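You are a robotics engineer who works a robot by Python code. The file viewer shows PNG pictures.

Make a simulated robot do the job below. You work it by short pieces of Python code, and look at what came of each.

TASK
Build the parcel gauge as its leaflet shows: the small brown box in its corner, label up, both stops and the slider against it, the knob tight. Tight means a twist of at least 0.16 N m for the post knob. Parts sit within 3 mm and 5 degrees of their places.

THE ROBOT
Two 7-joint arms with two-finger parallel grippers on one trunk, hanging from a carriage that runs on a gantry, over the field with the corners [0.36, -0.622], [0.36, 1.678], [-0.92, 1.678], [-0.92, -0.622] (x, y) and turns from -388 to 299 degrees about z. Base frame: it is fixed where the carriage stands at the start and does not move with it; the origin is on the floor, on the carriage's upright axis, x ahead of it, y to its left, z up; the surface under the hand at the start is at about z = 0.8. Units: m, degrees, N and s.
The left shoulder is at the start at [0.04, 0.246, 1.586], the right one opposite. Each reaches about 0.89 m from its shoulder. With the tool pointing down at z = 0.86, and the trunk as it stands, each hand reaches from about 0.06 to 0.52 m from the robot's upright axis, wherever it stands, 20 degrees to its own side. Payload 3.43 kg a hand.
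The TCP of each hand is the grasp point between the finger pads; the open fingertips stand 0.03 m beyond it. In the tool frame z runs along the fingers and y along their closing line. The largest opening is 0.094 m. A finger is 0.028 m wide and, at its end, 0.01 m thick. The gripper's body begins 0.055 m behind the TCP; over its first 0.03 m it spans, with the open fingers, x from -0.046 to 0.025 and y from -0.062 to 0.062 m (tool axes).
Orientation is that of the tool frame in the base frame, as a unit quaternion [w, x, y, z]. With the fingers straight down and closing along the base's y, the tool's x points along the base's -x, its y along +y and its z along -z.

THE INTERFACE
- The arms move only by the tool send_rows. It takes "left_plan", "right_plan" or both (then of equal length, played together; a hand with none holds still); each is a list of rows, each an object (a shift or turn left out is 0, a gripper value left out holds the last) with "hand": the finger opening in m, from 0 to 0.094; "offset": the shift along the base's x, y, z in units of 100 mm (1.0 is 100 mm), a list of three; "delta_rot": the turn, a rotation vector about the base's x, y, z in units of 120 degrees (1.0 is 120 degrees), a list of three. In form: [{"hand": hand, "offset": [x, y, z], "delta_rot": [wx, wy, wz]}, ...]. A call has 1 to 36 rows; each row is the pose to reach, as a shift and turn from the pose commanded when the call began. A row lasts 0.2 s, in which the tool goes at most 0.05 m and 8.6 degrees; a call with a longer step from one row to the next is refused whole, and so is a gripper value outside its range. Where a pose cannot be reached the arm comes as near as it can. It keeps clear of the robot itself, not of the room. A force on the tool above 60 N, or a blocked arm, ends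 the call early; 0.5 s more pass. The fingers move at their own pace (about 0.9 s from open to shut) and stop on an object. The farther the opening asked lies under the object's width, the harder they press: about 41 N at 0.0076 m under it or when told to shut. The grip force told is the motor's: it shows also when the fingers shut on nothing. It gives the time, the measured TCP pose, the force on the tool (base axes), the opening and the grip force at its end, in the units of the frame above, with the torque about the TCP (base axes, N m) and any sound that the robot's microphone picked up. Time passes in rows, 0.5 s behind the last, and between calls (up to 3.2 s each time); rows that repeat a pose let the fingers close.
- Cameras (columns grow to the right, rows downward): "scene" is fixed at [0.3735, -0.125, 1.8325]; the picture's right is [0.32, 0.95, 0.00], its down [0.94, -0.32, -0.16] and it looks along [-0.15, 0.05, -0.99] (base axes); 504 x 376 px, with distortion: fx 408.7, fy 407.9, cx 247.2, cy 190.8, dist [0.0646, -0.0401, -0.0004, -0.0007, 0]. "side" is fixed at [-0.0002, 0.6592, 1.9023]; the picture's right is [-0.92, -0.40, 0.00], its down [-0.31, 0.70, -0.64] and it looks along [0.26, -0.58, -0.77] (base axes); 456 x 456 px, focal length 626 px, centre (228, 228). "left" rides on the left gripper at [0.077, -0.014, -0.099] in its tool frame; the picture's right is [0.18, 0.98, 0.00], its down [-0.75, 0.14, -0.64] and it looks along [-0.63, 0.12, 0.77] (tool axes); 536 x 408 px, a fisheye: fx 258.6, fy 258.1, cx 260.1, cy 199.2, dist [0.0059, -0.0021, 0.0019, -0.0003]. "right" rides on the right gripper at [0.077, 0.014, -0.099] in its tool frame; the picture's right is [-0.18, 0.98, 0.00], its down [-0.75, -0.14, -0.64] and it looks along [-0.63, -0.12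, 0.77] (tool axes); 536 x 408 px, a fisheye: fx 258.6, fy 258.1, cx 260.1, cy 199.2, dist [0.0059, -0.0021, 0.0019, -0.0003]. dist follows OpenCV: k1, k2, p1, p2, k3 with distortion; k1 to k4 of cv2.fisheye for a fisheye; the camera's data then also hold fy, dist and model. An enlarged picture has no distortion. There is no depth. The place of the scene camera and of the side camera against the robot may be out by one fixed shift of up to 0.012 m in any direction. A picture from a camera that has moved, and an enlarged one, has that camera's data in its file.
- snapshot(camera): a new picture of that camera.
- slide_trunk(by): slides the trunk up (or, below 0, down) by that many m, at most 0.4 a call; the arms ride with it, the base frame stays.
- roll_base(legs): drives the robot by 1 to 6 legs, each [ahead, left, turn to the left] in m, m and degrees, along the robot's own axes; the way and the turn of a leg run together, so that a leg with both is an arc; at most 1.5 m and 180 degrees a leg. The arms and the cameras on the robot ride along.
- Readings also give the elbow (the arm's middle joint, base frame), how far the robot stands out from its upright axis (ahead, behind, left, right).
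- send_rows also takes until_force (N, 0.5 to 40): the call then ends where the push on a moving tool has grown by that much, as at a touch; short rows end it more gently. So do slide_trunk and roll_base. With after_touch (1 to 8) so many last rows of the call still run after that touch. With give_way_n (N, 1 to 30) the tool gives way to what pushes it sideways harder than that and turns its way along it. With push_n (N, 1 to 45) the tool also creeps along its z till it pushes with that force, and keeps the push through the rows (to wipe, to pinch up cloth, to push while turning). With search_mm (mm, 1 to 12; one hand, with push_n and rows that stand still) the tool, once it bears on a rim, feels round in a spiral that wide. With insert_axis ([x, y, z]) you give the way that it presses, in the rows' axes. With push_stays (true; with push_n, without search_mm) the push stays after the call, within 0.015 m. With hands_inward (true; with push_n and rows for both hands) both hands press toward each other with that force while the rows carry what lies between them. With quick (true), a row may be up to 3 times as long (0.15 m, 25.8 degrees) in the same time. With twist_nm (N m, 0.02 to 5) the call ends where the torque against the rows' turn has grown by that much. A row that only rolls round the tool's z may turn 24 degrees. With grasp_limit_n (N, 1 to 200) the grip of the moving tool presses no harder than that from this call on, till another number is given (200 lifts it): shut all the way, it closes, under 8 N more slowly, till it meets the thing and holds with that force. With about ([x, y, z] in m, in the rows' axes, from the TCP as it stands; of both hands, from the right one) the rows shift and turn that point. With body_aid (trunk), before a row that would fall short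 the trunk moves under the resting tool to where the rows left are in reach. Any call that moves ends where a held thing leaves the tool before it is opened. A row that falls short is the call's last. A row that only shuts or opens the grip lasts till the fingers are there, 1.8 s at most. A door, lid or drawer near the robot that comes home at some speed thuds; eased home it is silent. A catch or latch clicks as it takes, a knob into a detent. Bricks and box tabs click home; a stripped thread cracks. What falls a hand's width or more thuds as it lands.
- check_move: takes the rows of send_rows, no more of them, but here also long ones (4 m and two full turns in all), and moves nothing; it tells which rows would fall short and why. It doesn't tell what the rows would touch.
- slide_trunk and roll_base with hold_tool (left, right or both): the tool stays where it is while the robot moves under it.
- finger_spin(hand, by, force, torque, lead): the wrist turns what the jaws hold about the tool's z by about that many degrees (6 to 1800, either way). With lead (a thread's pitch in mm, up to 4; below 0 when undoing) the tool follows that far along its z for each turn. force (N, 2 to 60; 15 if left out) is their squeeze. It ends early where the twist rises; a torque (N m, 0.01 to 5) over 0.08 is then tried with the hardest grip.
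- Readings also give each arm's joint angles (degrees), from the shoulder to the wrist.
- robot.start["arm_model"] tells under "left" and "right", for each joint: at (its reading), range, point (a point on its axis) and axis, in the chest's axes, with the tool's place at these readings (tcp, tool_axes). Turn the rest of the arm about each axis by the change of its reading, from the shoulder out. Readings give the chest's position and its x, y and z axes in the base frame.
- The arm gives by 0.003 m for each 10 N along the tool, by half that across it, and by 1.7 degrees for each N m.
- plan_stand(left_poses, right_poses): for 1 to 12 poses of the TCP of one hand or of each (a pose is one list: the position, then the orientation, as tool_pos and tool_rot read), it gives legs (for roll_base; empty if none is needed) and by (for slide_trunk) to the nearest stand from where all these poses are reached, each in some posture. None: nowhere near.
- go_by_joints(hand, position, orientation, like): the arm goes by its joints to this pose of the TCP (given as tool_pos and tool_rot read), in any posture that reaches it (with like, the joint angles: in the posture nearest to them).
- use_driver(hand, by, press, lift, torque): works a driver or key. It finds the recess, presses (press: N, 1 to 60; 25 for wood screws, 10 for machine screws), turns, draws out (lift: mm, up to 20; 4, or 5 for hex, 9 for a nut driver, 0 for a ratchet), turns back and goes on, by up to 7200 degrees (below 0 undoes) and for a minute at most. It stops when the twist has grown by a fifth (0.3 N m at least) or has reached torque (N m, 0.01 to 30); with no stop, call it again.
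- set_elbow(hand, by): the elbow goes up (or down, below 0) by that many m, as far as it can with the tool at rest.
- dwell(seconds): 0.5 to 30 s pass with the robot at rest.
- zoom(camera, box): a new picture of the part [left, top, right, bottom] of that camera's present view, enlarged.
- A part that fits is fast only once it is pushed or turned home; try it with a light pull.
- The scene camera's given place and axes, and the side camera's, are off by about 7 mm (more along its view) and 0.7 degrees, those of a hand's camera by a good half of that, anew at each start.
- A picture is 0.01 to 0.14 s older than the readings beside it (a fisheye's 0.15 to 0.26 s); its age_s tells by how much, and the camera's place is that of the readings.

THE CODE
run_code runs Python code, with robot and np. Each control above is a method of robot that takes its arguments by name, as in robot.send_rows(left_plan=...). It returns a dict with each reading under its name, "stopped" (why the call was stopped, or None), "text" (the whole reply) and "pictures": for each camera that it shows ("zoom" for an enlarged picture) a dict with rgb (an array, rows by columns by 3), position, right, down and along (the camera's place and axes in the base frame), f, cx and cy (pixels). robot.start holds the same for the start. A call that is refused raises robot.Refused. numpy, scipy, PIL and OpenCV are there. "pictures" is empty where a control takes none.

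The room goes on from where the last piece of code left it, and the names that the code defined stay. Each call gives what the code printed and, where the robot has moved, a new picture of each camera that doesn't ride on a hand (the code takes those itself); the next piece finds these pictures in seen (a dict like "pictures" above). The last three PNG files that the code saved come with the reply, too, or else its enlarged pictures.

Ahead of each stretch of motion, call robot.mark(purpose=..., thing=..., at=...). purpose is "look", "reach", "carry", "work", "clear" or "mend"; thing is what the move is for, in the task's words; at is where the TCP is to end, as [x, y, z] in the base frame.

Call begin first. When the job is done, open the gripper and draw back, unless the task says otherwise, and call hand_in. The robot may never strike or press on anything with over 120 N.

Request:
begin()

```text
The code runs in /workdir/runs/start0.
time_s: 0.0
left_tool_pos: [0.5328, 0.0339, 1.1626]
left_tool_rot: [0.0, 0.0, 1.0, 0.0]
left_contact_force: [0.5, 0.9, 0.3]
left_torque: [0.02, -0.01, -0.01]
left_grip_width: 0.0939
left_grasp_force: 0.0
left_joint angles: [24.7, -10.0, -22.0, 77.3, 2.6, -103.8, 21.5]
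left_elbow: [0.2046, 0.1743, 1.2944]
right_tool_pos: [0.4879, -0.4092, 1.1107]
right_tool_rot: [0.0, 0.0, 1.0, 0.001]
right_contact_force: [0.1, -0.4, 0.6]
right_torque: [-0.02, 0.01, -0.01]
right_grip_width: 0.0941
right_grasp_force: 0.0
right_joint angles: [13.9, 4.8, 19.8, 85.6, -0.9, -100.3, -19.4]
right_elbow: [0.1521, -0.2841, 1.2656]
trunk travel left (down, up): [-0.739, 0.042]
robot x, y, heading: [-0.0013, 0.0013, -0.2]
stands out: [0.583, 0.094, 0.313, 0.472]
chest position: [0.0001, 0.0004, 1.5867]
chest axes: [[1.0, 0.0, 0.0], [0.0, 1.0, 0.0], [0.0, 0.0, 1.0]]
at 0 s; pictures: scene, side
```

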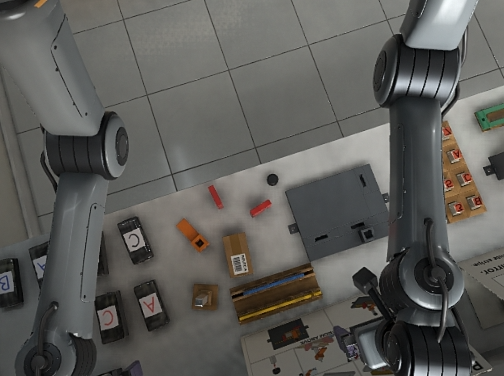

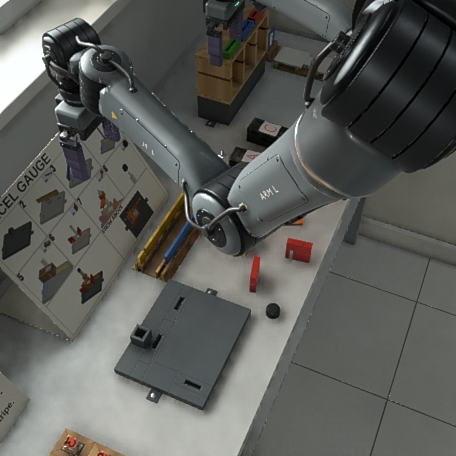

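```python
from PIL import Image
import cv2
def save(p,name,scale=1):
    im=Image.fromarray(p['rgb'])
    if scale!=1: im=im.resize((int(im.width*scale),int(im.height*scale)),Image.LANCZOS)
    im.save(name)
print(robot.start.keys())
for k,v in robot.start['pictures'].items():
    print(k,{a:(b if a!='rgb' else b.shape) for a,b in v.items()})
r=robot.zoom(camera='side',box=[0,140,180,340]); save(r['pictures']['zoom'],'a.png'); print(r['text'])
r=robot.snapshot(camera='left'); save(r['pictures']['left'],'b.png',2); print({a:(b if a!='rgb' else b.shape) for a,b in r['pictures']['left'].items()})
r=robot.zoom(camera='scene',box=[160,150,400,330]); save(r['pictures']['zoom'],'c.png')
print(robot.start['arm_model'])
```

```text
dict_keys(['stopped', 'text', 'time_s', 'left_tool_pos', 'left_tool_rot', 'left_contact_force', 'left_torque', 'left_grip_width', 'left_grasp_force', 'left_joint angles', 'left_elbow', 'right_tool_pos', 'right_tool_rot', 'right_contact_force', 'right_torque', 'right_grip_width', 'right_grasp_force', 'right_joint angles', 'right_elbow', 'trunk travel left (down, up)', 'robot x, y, heading', 'stands out', 'chest position', 'chest axes', 'pictures', 'arm_model'])
scene {'position': array([ 0.3735, -0.125 ,  1.8325]), 'right': array([0.3196, 0.9476, 0.    ]), 'down': array([ 0.935 , -0.3154, -0.1624]), 'along': array([-0.1539,  0.0519, -0.9867]), 'f': 408.7, 'cx': 247.2, 'cy': 190.8, 'fy': 407.9, 'dist': array([ 0.0646, -0.0401, -0.0004, -0.0007,  0.    ]), 'model': 'radial', 'age_s': 0.029, 'rgb': (376, 504, 3)}
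right {'position': array([ 0.4103, -0.3953,  1.2107]), 'right': array([0.1854, 0.9826, 0.0018]), 'down': array([ 0.7532, -0.1433,  0.6421]), 'along': array([ 0.6312, -0.1177, -0.7666]), 'f': 258.6, 'cx': 260.1, 'cy': 199.2, 'fy': 258.1, 'dist': array([ 0.0059, -0.0021,  0.0019, -0.0003]), 'model': 'fisheye', 'age_s': 0.159, 'rgb': (408, 536, 3)}
left {'position': array([0.4571, 0.0178, 1.262 ]), 'right': array([-1.839e-01,  9.829e-01, -6.000e-04]), 'down': array([0.753 , 0.1413, 0.6427]), 'along': array([ 0.6319,  0.1176, -0.7661]), 'f': 258.6, 'cx': 260.1, 'cy': 199.2, 'fy': 258.1, 'dist': array([ 0.0059, -0.0021,  0.0019, -0.0003]), 'model': 'fisheye', 'age_s': 0.202, 'rgb': (408, 536, 3)}
side {'position': array([-2.0000e-04,  6.5920e-01,  1.9023e+00]), 'right': array([-0.9151, -0.4032,  0.    ]), 'down': array([-0.3105,  0.7046, -0.6381]), 'along': array([ 0.2573, -0.5839, -0.77  ]), 'f': 626.4, 'cx': 228.0, 'cy': 228.0, 'age_s': 0.044, 'rgb': (456, 456, 3)}
2.28 times; it has an f, cx and cy of its own
{'position': array([0.4571, 0.0178, 1.262 ]), 'right': array([-1.839e-01,  9.829e-01, -6.000e-04]), 'down': array([0.753 , 0.1413, 0.6427]), 'along': array([ 0.6319,  0.1176, -0.7661]), 'f': 258.6, 'cx': 260.1, 'cy': 199.2, 'fy': 258.1, 'dist': array([ 0.0059, -0.0021,  0.0019, -0.0003]), 'model': 'fisheye', 'age_s': 0.202, 'rgb': (408, 536, 3)}
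{'left': {'at': [24.66, -9.95, -21.99, 77.29, 2.56, -103.77, 21.54], 'range': [[-66.0, 170.0], [-23.0, 147.0], [-147.0, 147.0], [2.0, 144.0], [-84.0, 84.0], [-115.0, 115.0], [-172.0, 172.0]], 'point': [[0.04, 0.1732, 0.0], [0.04, 0.2462, 0.0], [0.0818, 0.2286, -0.091], [0.2048, 0.1761, -0.2893], [0.4625, 0.0608, -0.2524], [0.5331, 0.0329, -0.2338], [0.5331, 0.0329, -0.2888]], 'axis': [[0.0, -1.0, 0.0], [0.9088, 0.0, 0.4173], [-0.411, 0.1728, 0.8951], [-0.4071, -0.9133, -0.0106], [-0.2214, 0.0874, 0.9713], [-0.3671, -0.9302, 0.0], [0.0, 0.0, 1.0]], 'slides': [False, False, False, False, False, False, False], 'tcp': [0.5331, 0.0329, -0.4238], 'tool_axes': [[-1.0, 0.0, 0.0], [0.0, 1.0, 0.0], [0.0, 0.0, -1.0]]}, 'right': {'at': [13.88, 4.85, 19.81, 85.62, -0.94, -100.3, -19.44], 'range': [[-66.0, 170.0], [-23.0, 147.0], [-147.0, 147.0], [2.0, 144.0], [-84.0, 84.0], [-115.0, 115.0], [-172.0, 172.0]], 'point': [[0.04, -0.1732, 0.0], [0.04, -0.2462, 0.0], [0.0643, -0.2548, -0.0983], [0.1493, -0.2854, -0.3198], [0.4156, -0.3843, -0.2999], [0.4881, -0.4099, -0.2859], [0.4881, -0.4099, -0.3409]], 'axis': [[0.0, -1.0, 0.0], [-0.9708, 0.0, -0.2399], [0.239, -0.0845, -0.9673], [-0.348, -0.9375, -0.0041], [0.1691, -0.0585, -0.9839], [-0.3329, -0.943, -0.0012], [0.0005, 0.0011, -1.0]], 'slides': [False, False, False, False, False, False, False], 'tcp': [0.4882, -0.4097, -0.4759], 'tool_axes': [[-1.0, 0.0, -0.0005], [0.0, 1.0, 0.0011], [0.0005, 0.0011, -1.0]]}}
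at 0 s; pictures: a.png, b.png, c.png
```

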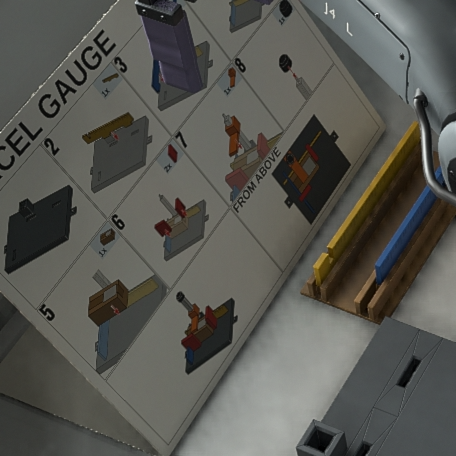

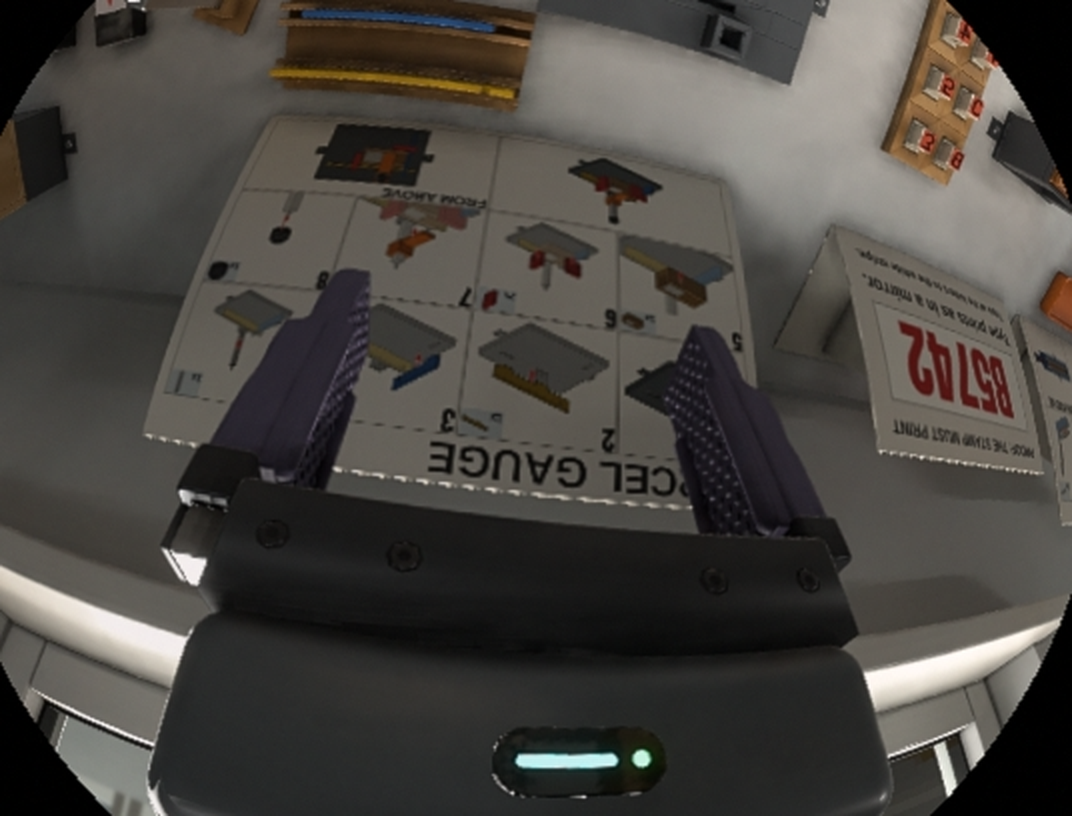

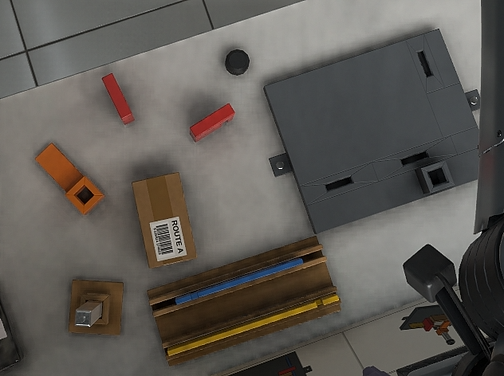

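```python
def Z(cam,box,name=None,rot=0,scale=2,gain=1.0):
    r=robot.zoom(camera=cam,box=box); p=r['pictures']['zoom']
    if name:
        a=np.clip(p['rgb'].astype(float)*gain,0,255).astype(np.uint8)
        im=Image.fromarray(a)
        if rot: im=im.rotate(rot,expand=True)
        im=im.resize((int(im.width*scale),int(im.height*scale)),Image.LANCZOS); im.save(name)
    return p
p=Z('left',[145,50,235,110],'a.png',180,gain=1.8); print(p['rgb'].shape)
p=Z('left',[265,65,355,125],'b.png',180,gain=1.8)
p=Z('left',[225,150,315,220],'c.png',180,gain=1.8)
```

```text
(536, 536, 3)
at 0 s; pictures: a.png, b.png, c.png
```

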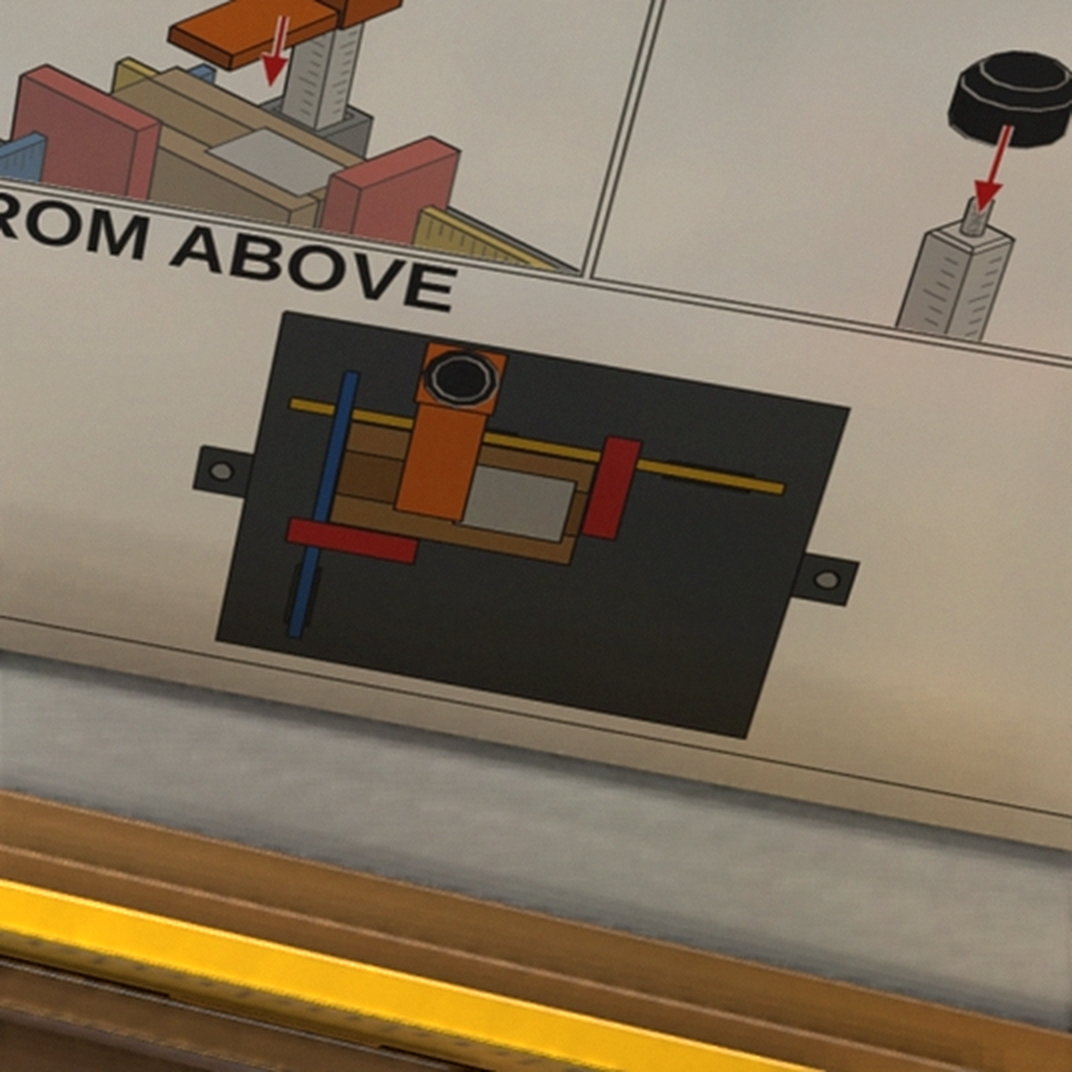

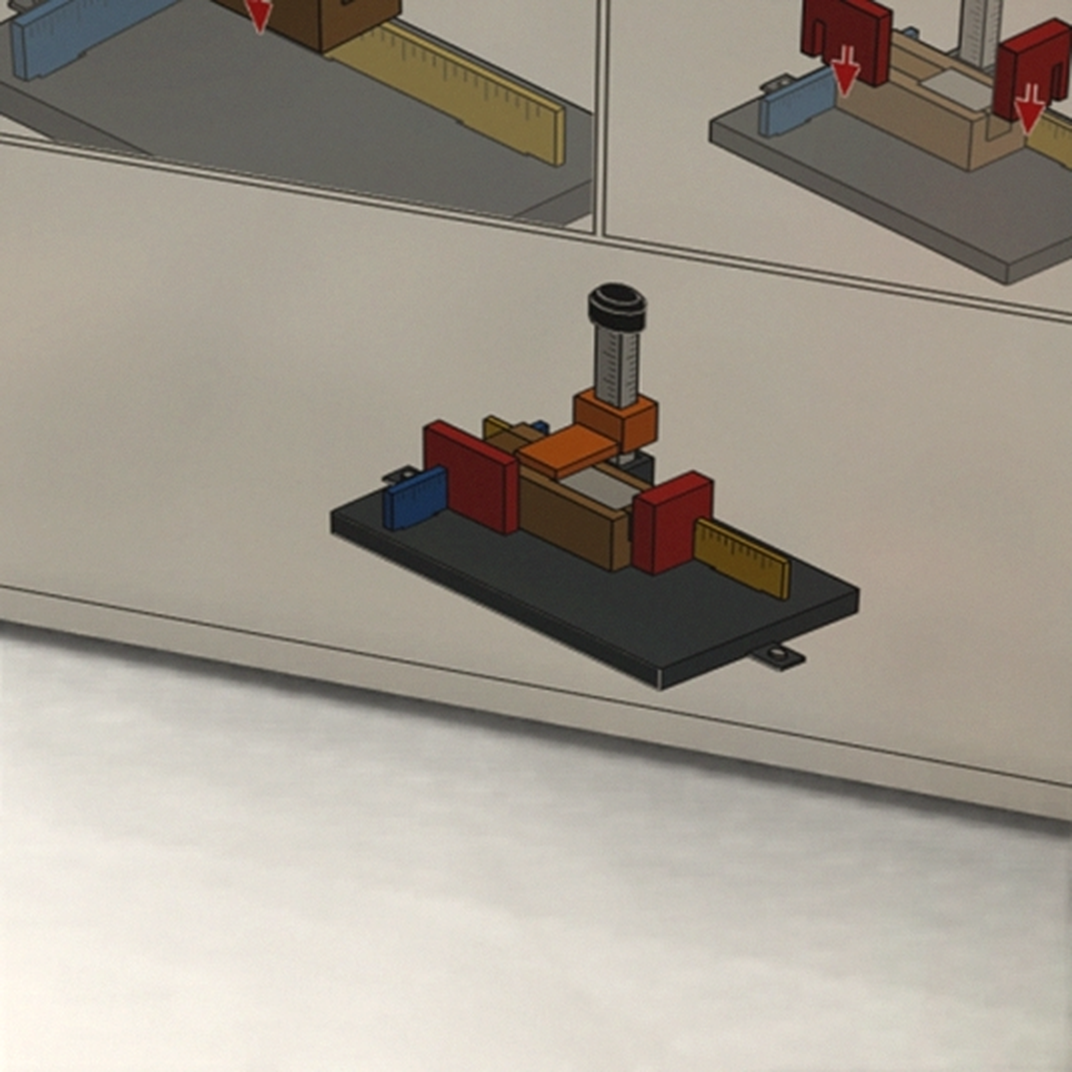

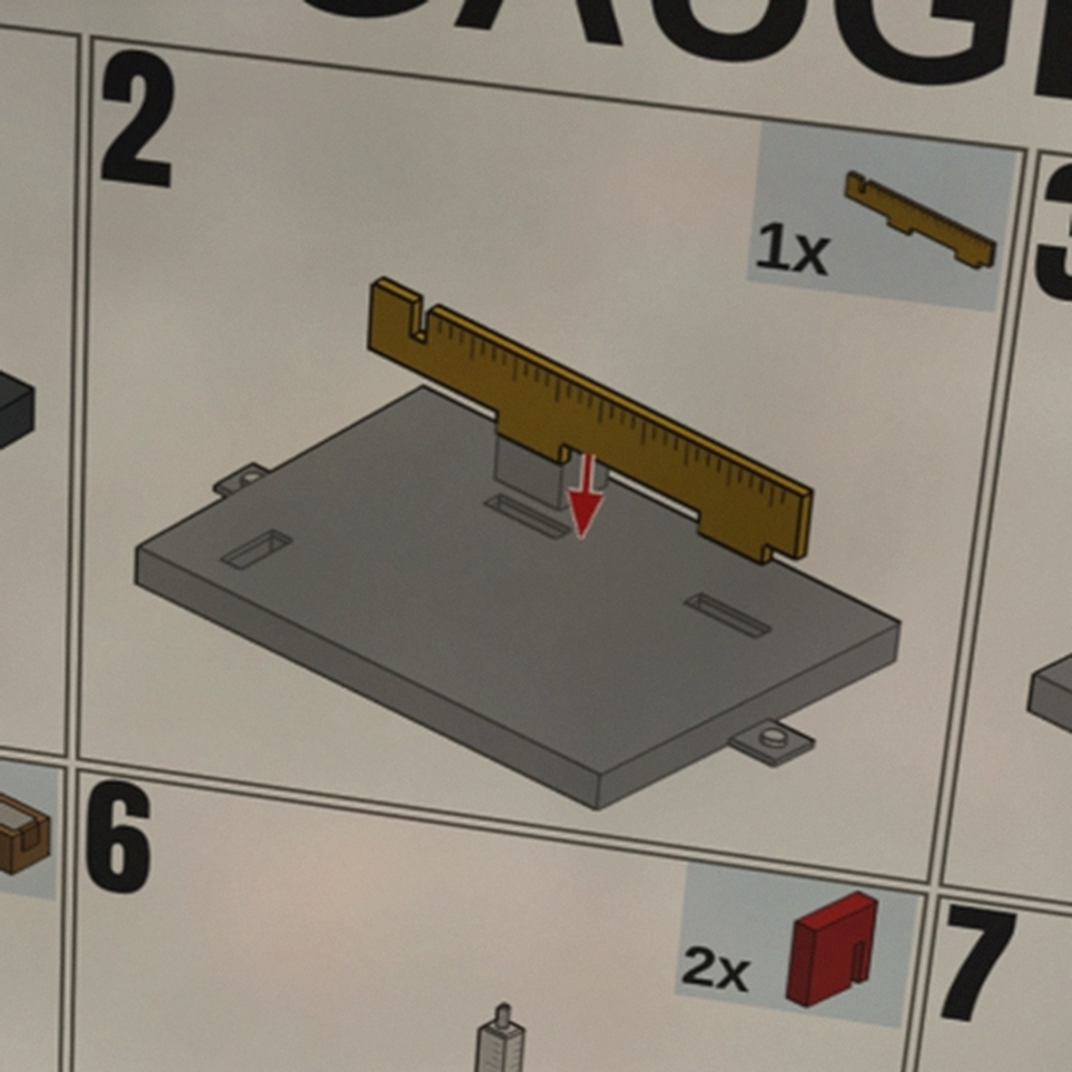

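```python
p=Z('left',[295,105,385,175],'a.png',180,gain=1.8)
p=Z('left',[230,100,320,165],'b.png',180,gain=1.8)
p=Z('left',[160,90,250,155],'c.png',180,gain=1.8)
```

```text
at 0 s; pictures: a.png, b.png, c.png
```

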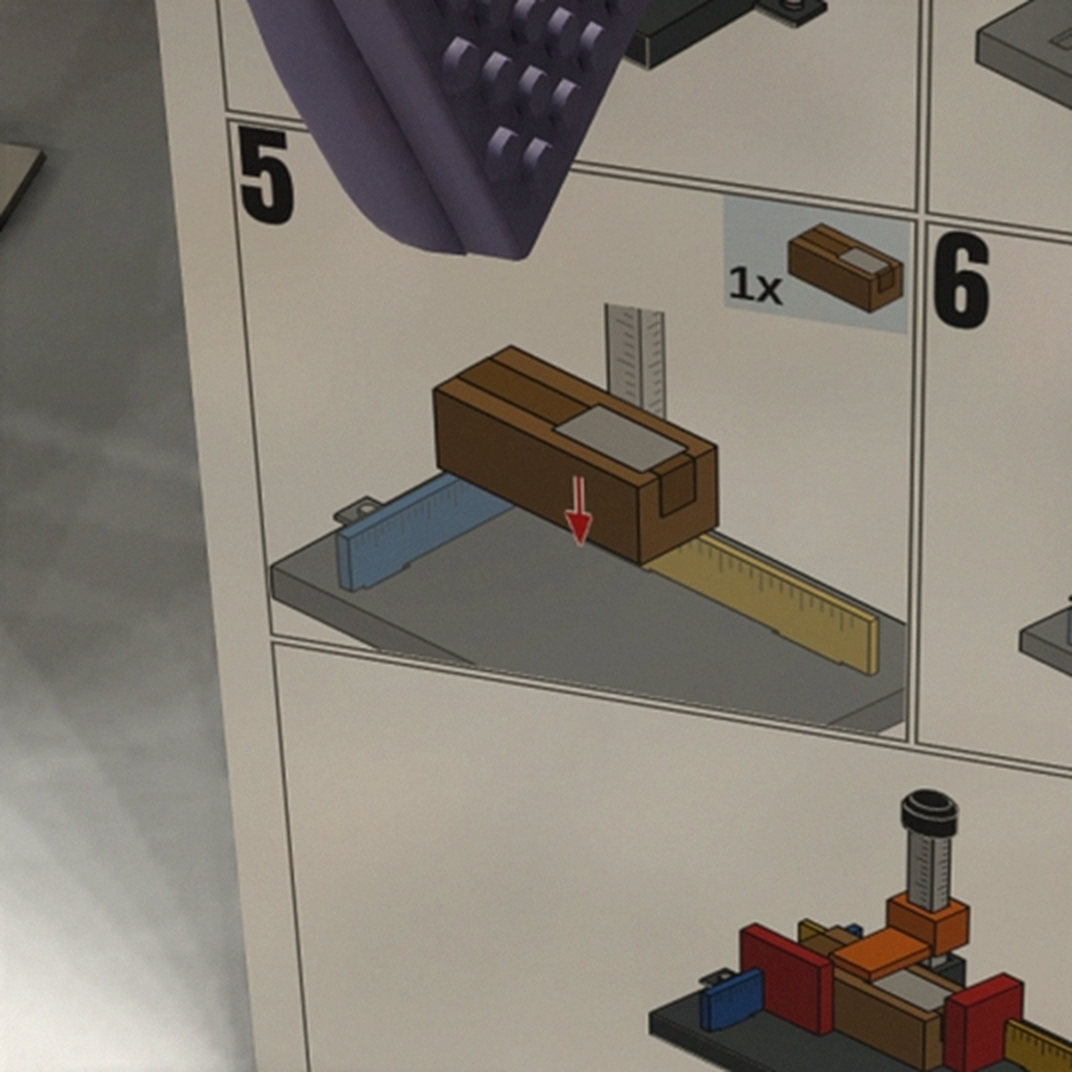

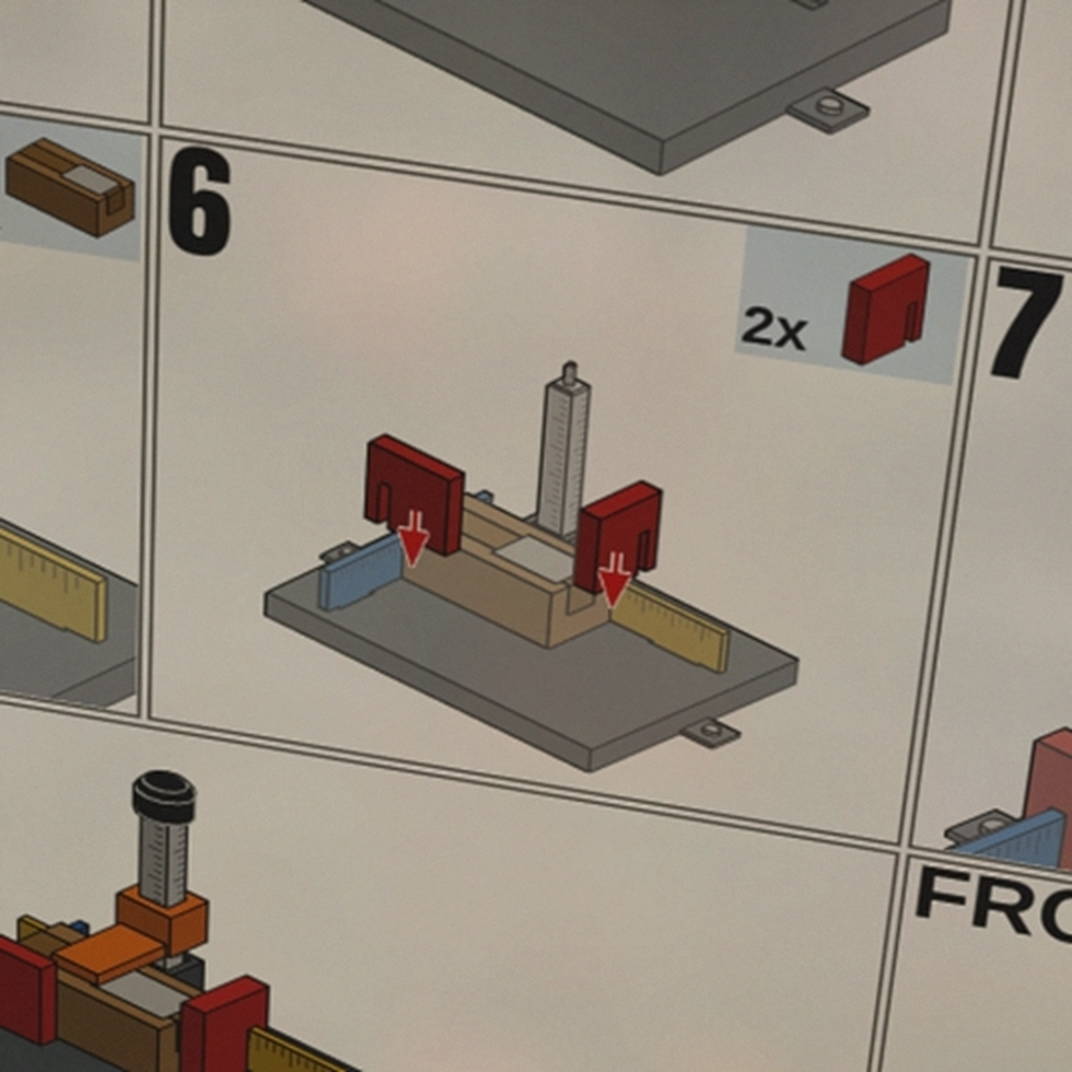

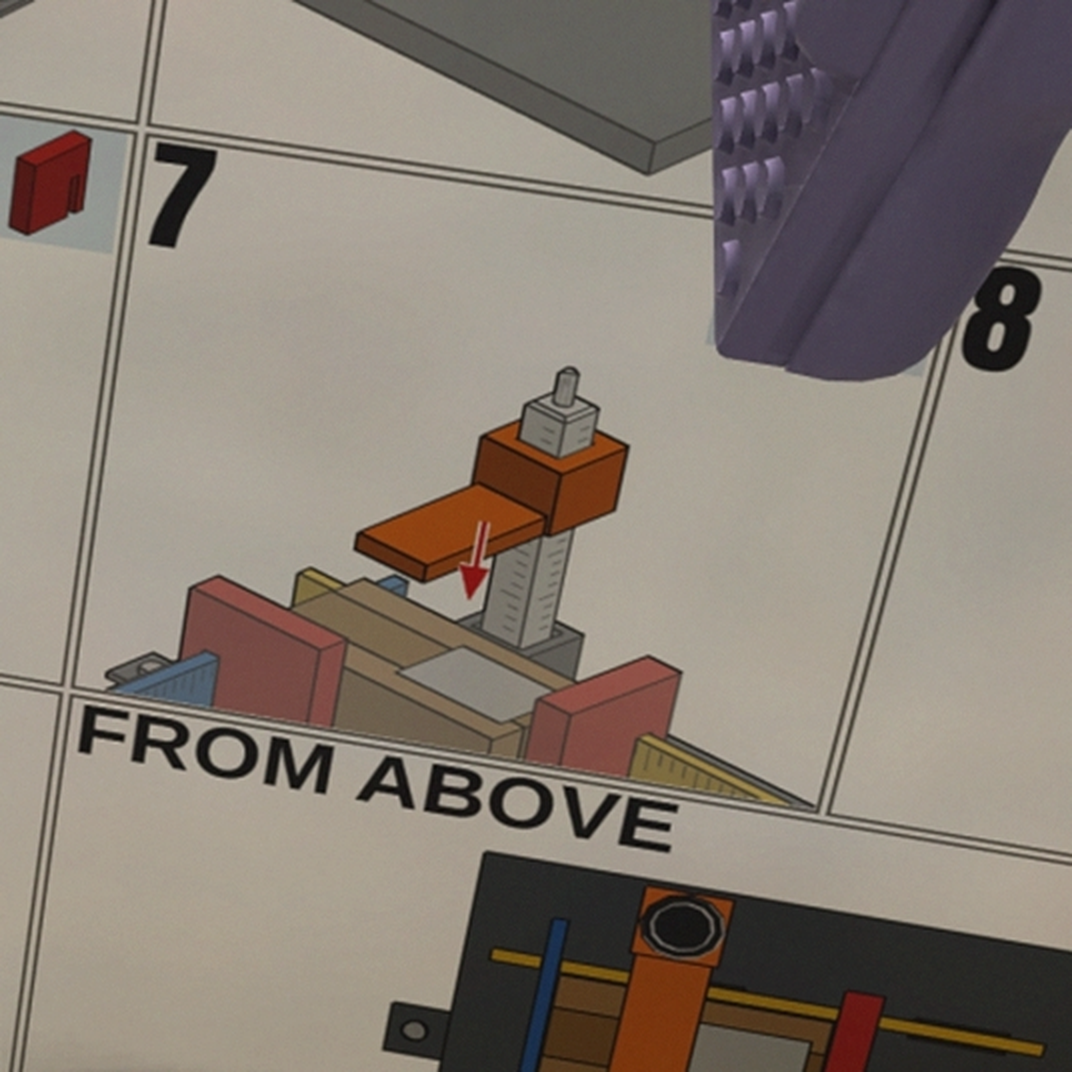

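```python
p=Z('left',[95,85,185,150],'a.png',180,gain=1.8)
p=Z('left',[75,135,165,205],'b.png',180,gain=1.8)
p=Z('left',[160,145,250,215],'c.png',180,gain=1.8)
```

```text
at 0 s; pictures: a.png, b.png, c.png
```

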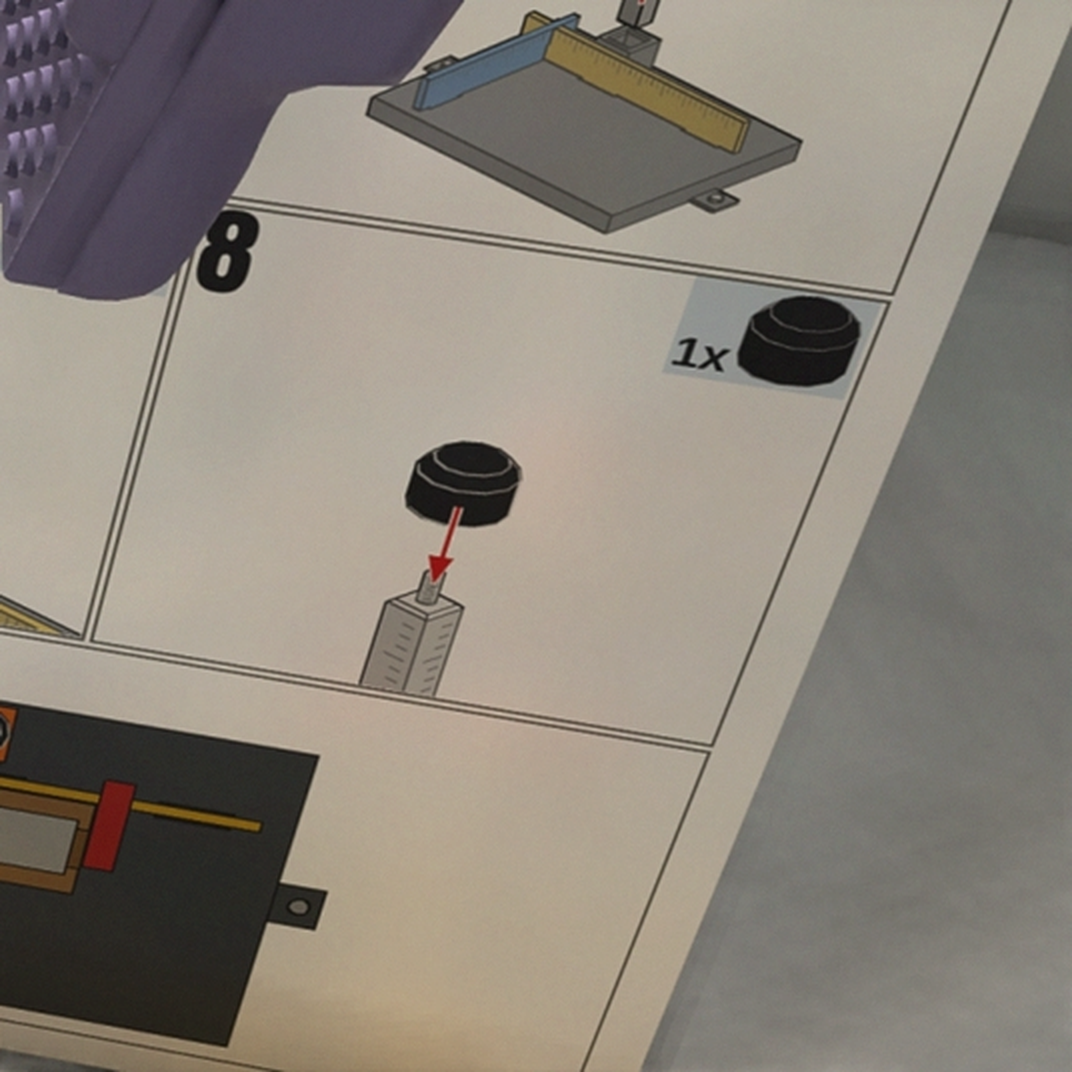

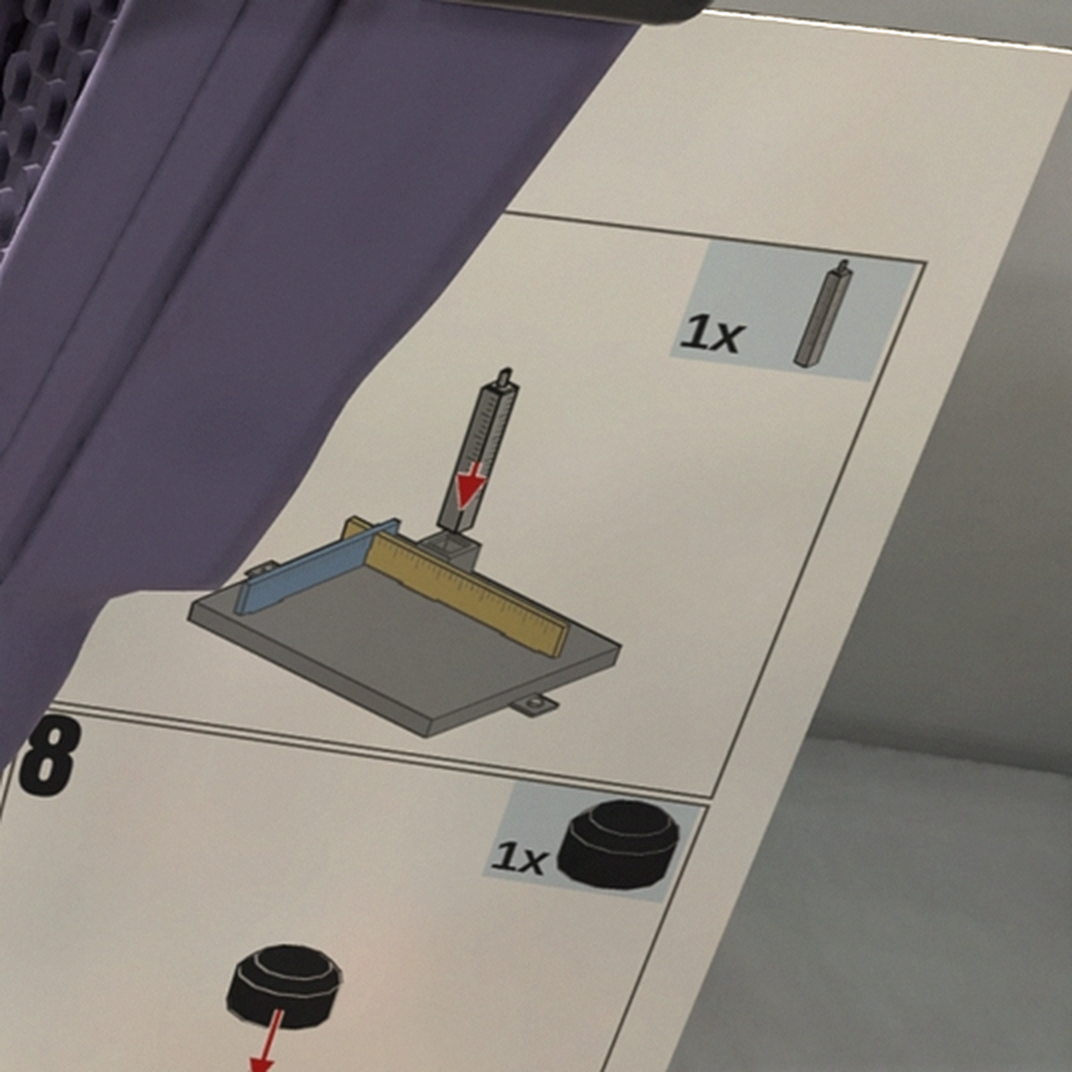

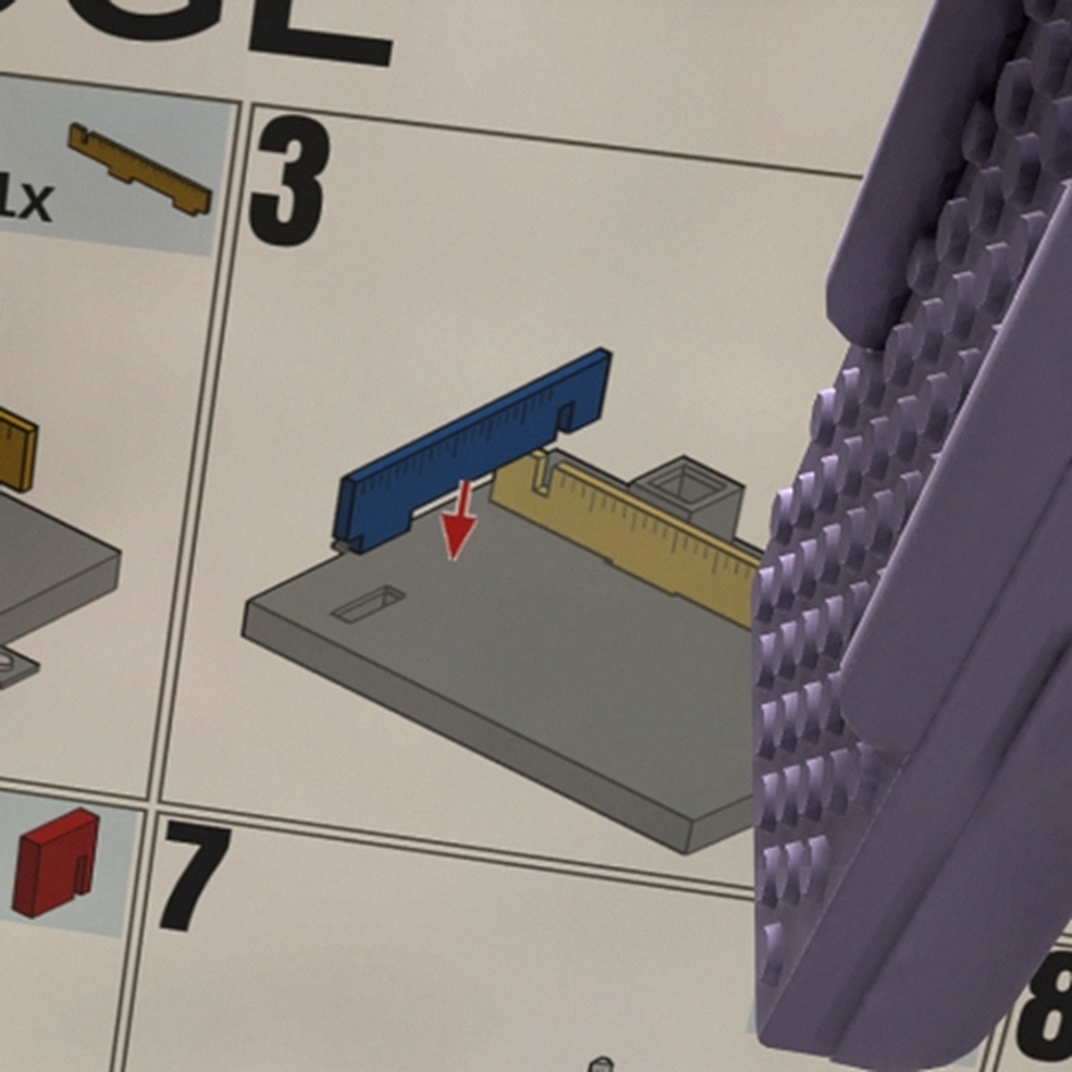

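```python
S1=Z('scene',[280,160,395,265],'a.png',gain=1.3); 
S2=Z('scene',[222,240,330,335],'b.png',gain=1.3)
S3=Z('scene',[170,165,290,285],'c.png',gain=1.3)
for p in (S1,S2,S3): print({a:(b if a!='rgb' else b.shape) for a,b in p.items()})
```

```text
{'position': array([ 0.3735, -0.125 ,  1.8325]), 'right': array([0.3196, 0.9476, 0.    ]), 'down': array([ 0.935 , -0.3154, -0.1624]), 'along': array([-0.1539,  0.0519, -0.9867]), 'f': 1464.8, 'cx': -69.9, 'cy': 110.3, 'age_s': 0.029, 'rgb': (376, 504, 3)}
{'position': array([ 0.3735, -0.125 ,  1.8325]), 'right': array([0.3196, 0.9476, 0.    ]), 'down': array([ 0.935 , -0.3154, -0.1624]), 'along': array([-0.1539,  0.0519, -0.9867]), 'f': 1630.0, 'cx': 137.4, 'cy': -196.0, 'age_s': 0.029, 'rgb': (376, 504, 3)}
{'position': array([ 0.3735, -0.125 ,  1.8325]), 'right': array([0.3196, 0.9476, 0.    ]), 'down': array([ 0.935 , -0.3154, -0.1624]), 'along': array([-0.1539,  0.0519, -0.9867]), 'f': 1283.4, 'cx': 305.6, 'cy': 80.9, 'age_s': 0.029, 'rgb': (376, 504, 3)}
at 0 s; pictures: a.png, b.png, c.png
```

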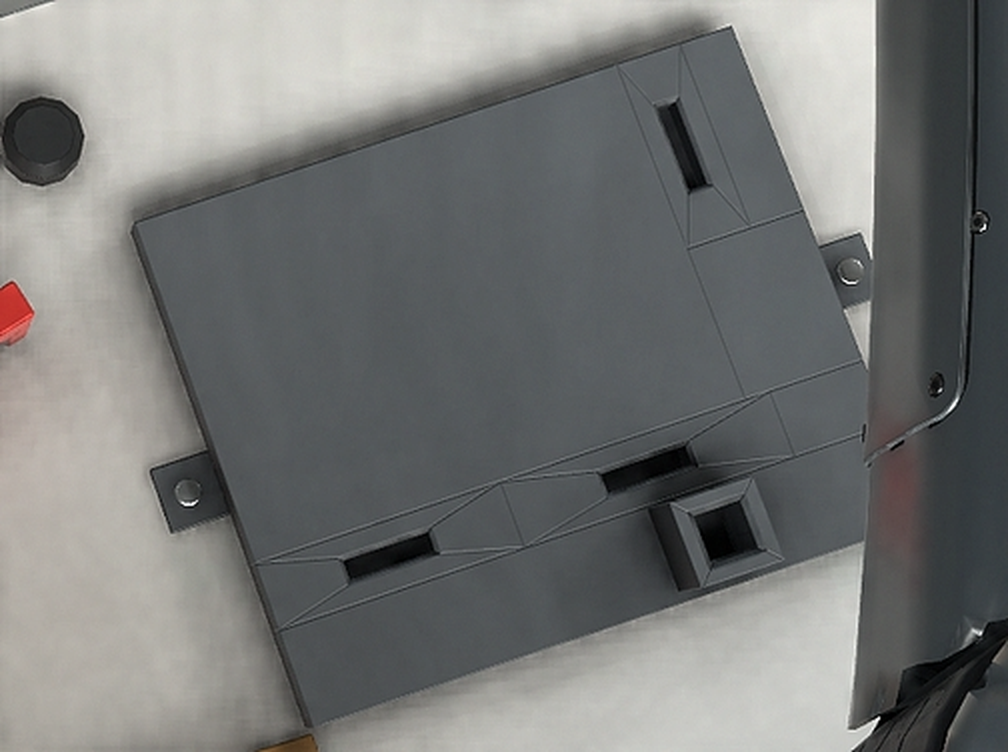

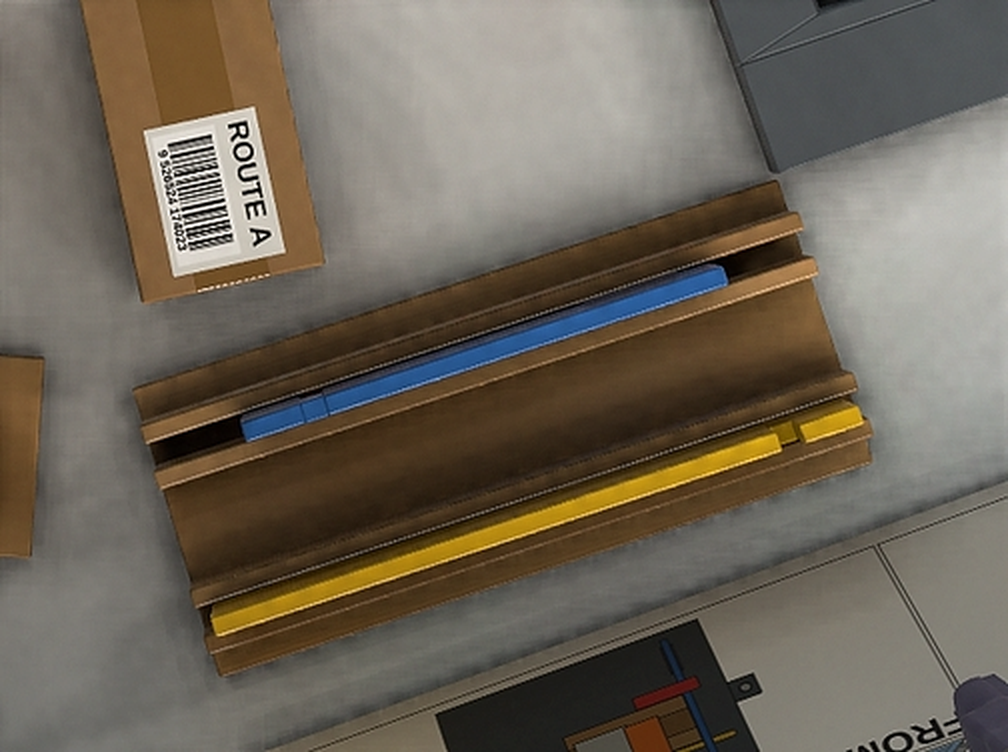

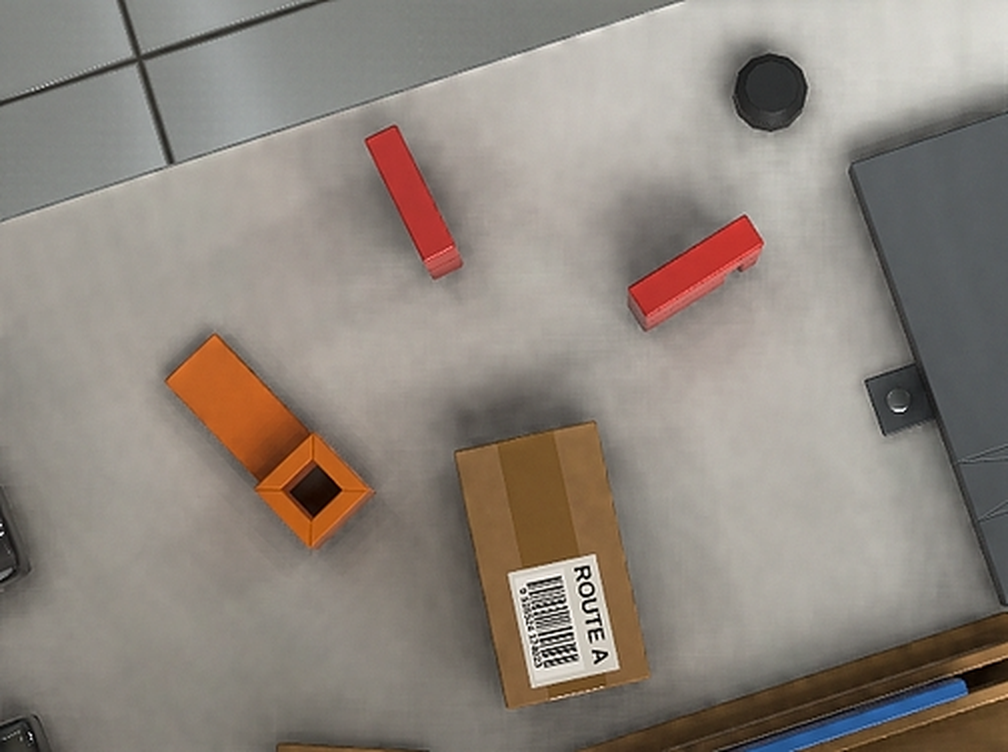

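```python
D1=Z('side',[105,272,260,415],'a.png',gain=1.3); 
D2=Z('side',[125,185,225,290],'b.png',gain=1.3)
D3=Z('side',[230,215,335,325],'c.png',gain=1.3)
for p in (D1,D2,D3): print({a:(b if a!='rgb' else b.shape) for a,b in p.items()})
```

```text
{'position': array([-2.0000e-04,  6.5920e-01,  1.9023e+00]), 'right': array([-0.9151, -0.4032,  0.    ]), 'down': array([-0.3105,  0.7046, -0.6381]), 'along': array([ 0.2573, -0.5839, -0.77  ]), 'f': 1842.9, 'cx': 361.9, 'cy': -111.8, 'age_s': 0.044, 'rgb': (456, 456, 3)}
{'position': array([-2.0000e-04,  6.5920e-01,  1.9023e+00]), 'right': array([-0.9151, -0.4032,  0.    ]), 'down': array([-0.3105,  0.7046, -0.6381]), 'along': array([ 0.2573, -0.5839, -0.77  ]), 'f': 2720.5, 'cx': 458.2, 'cy': 186.7, 'age_s': 0.044, 'rgb': (456, 456, 3)}
{'position': array([-2.0000e-04,  6.5920e-01,  1.9023e+00]), 'right': array([-0.9151, -0.4032,  0.    ]), 'down': array([-0.3105,  0.7046, -0.6381]), 'along': array([ 0.2573, -0.5839, -0.77  ]), 'f': 2596.8, 'cx': 2.1, 'cy': 53.9, 'age_s': 0.044, 'rgb': (456, 456, 3)}
at 0 s; pictures: a.png, b.png, c.png
```

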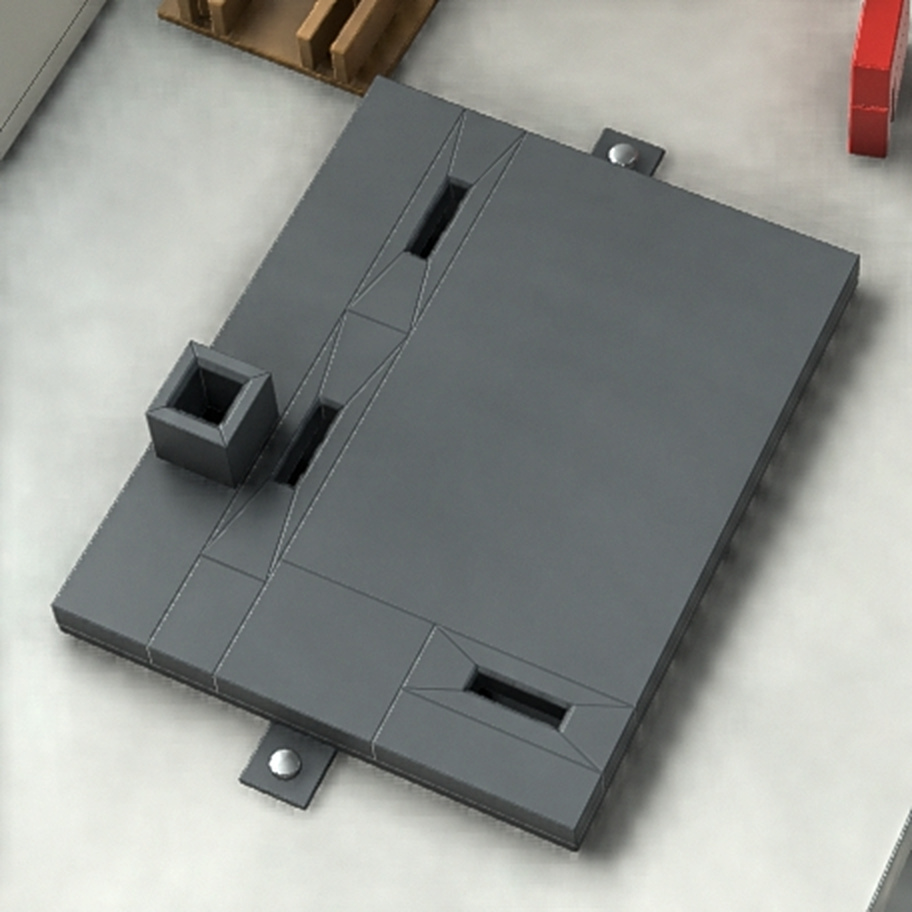

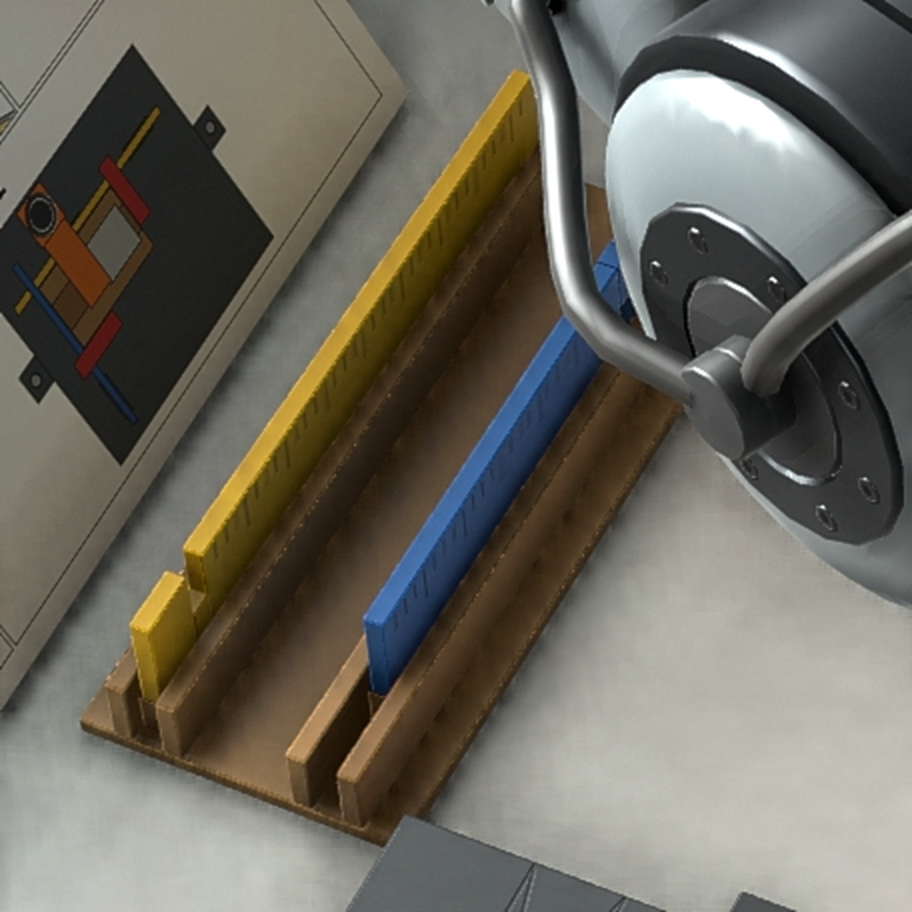

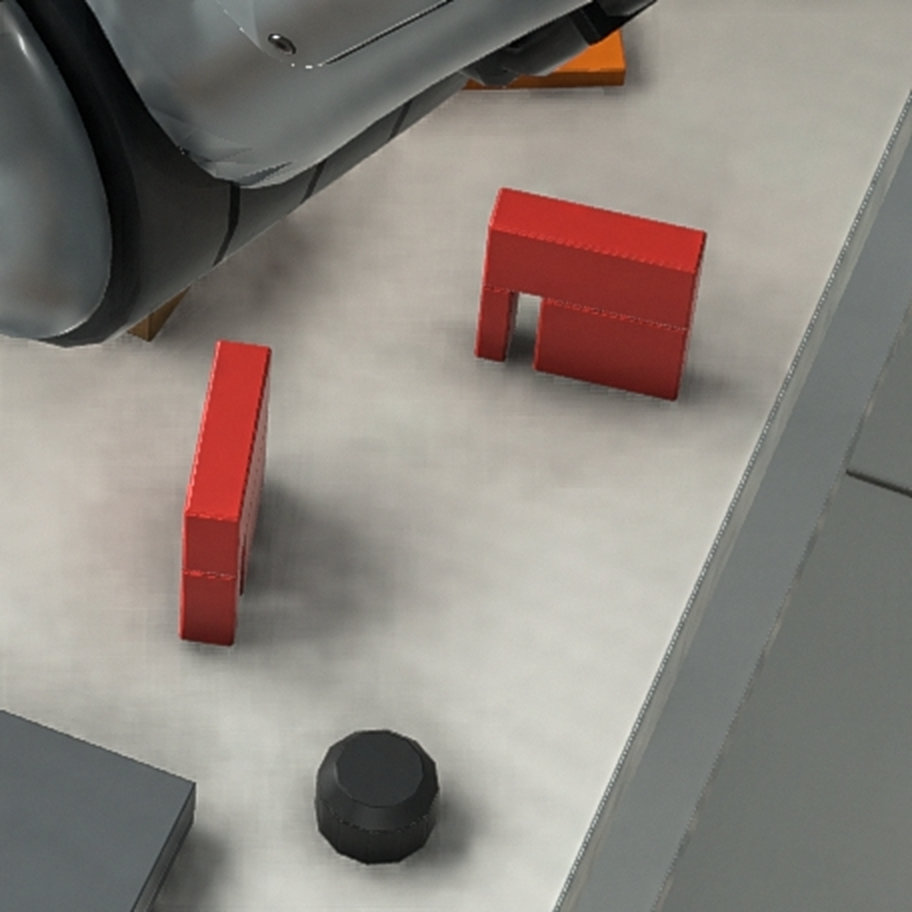

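```python
r=robot.snapshot(camera='right'); save(r['pictures']['right'],'a.png',2)
L1=Z('left',[130,0,275,70],'b.png',gain=1.5)
L2=Z('left',[300,0,420,60],'c.png',gain=1.5)
```

```text
at 0 s; pictures: a.png, b.png, c.png
```

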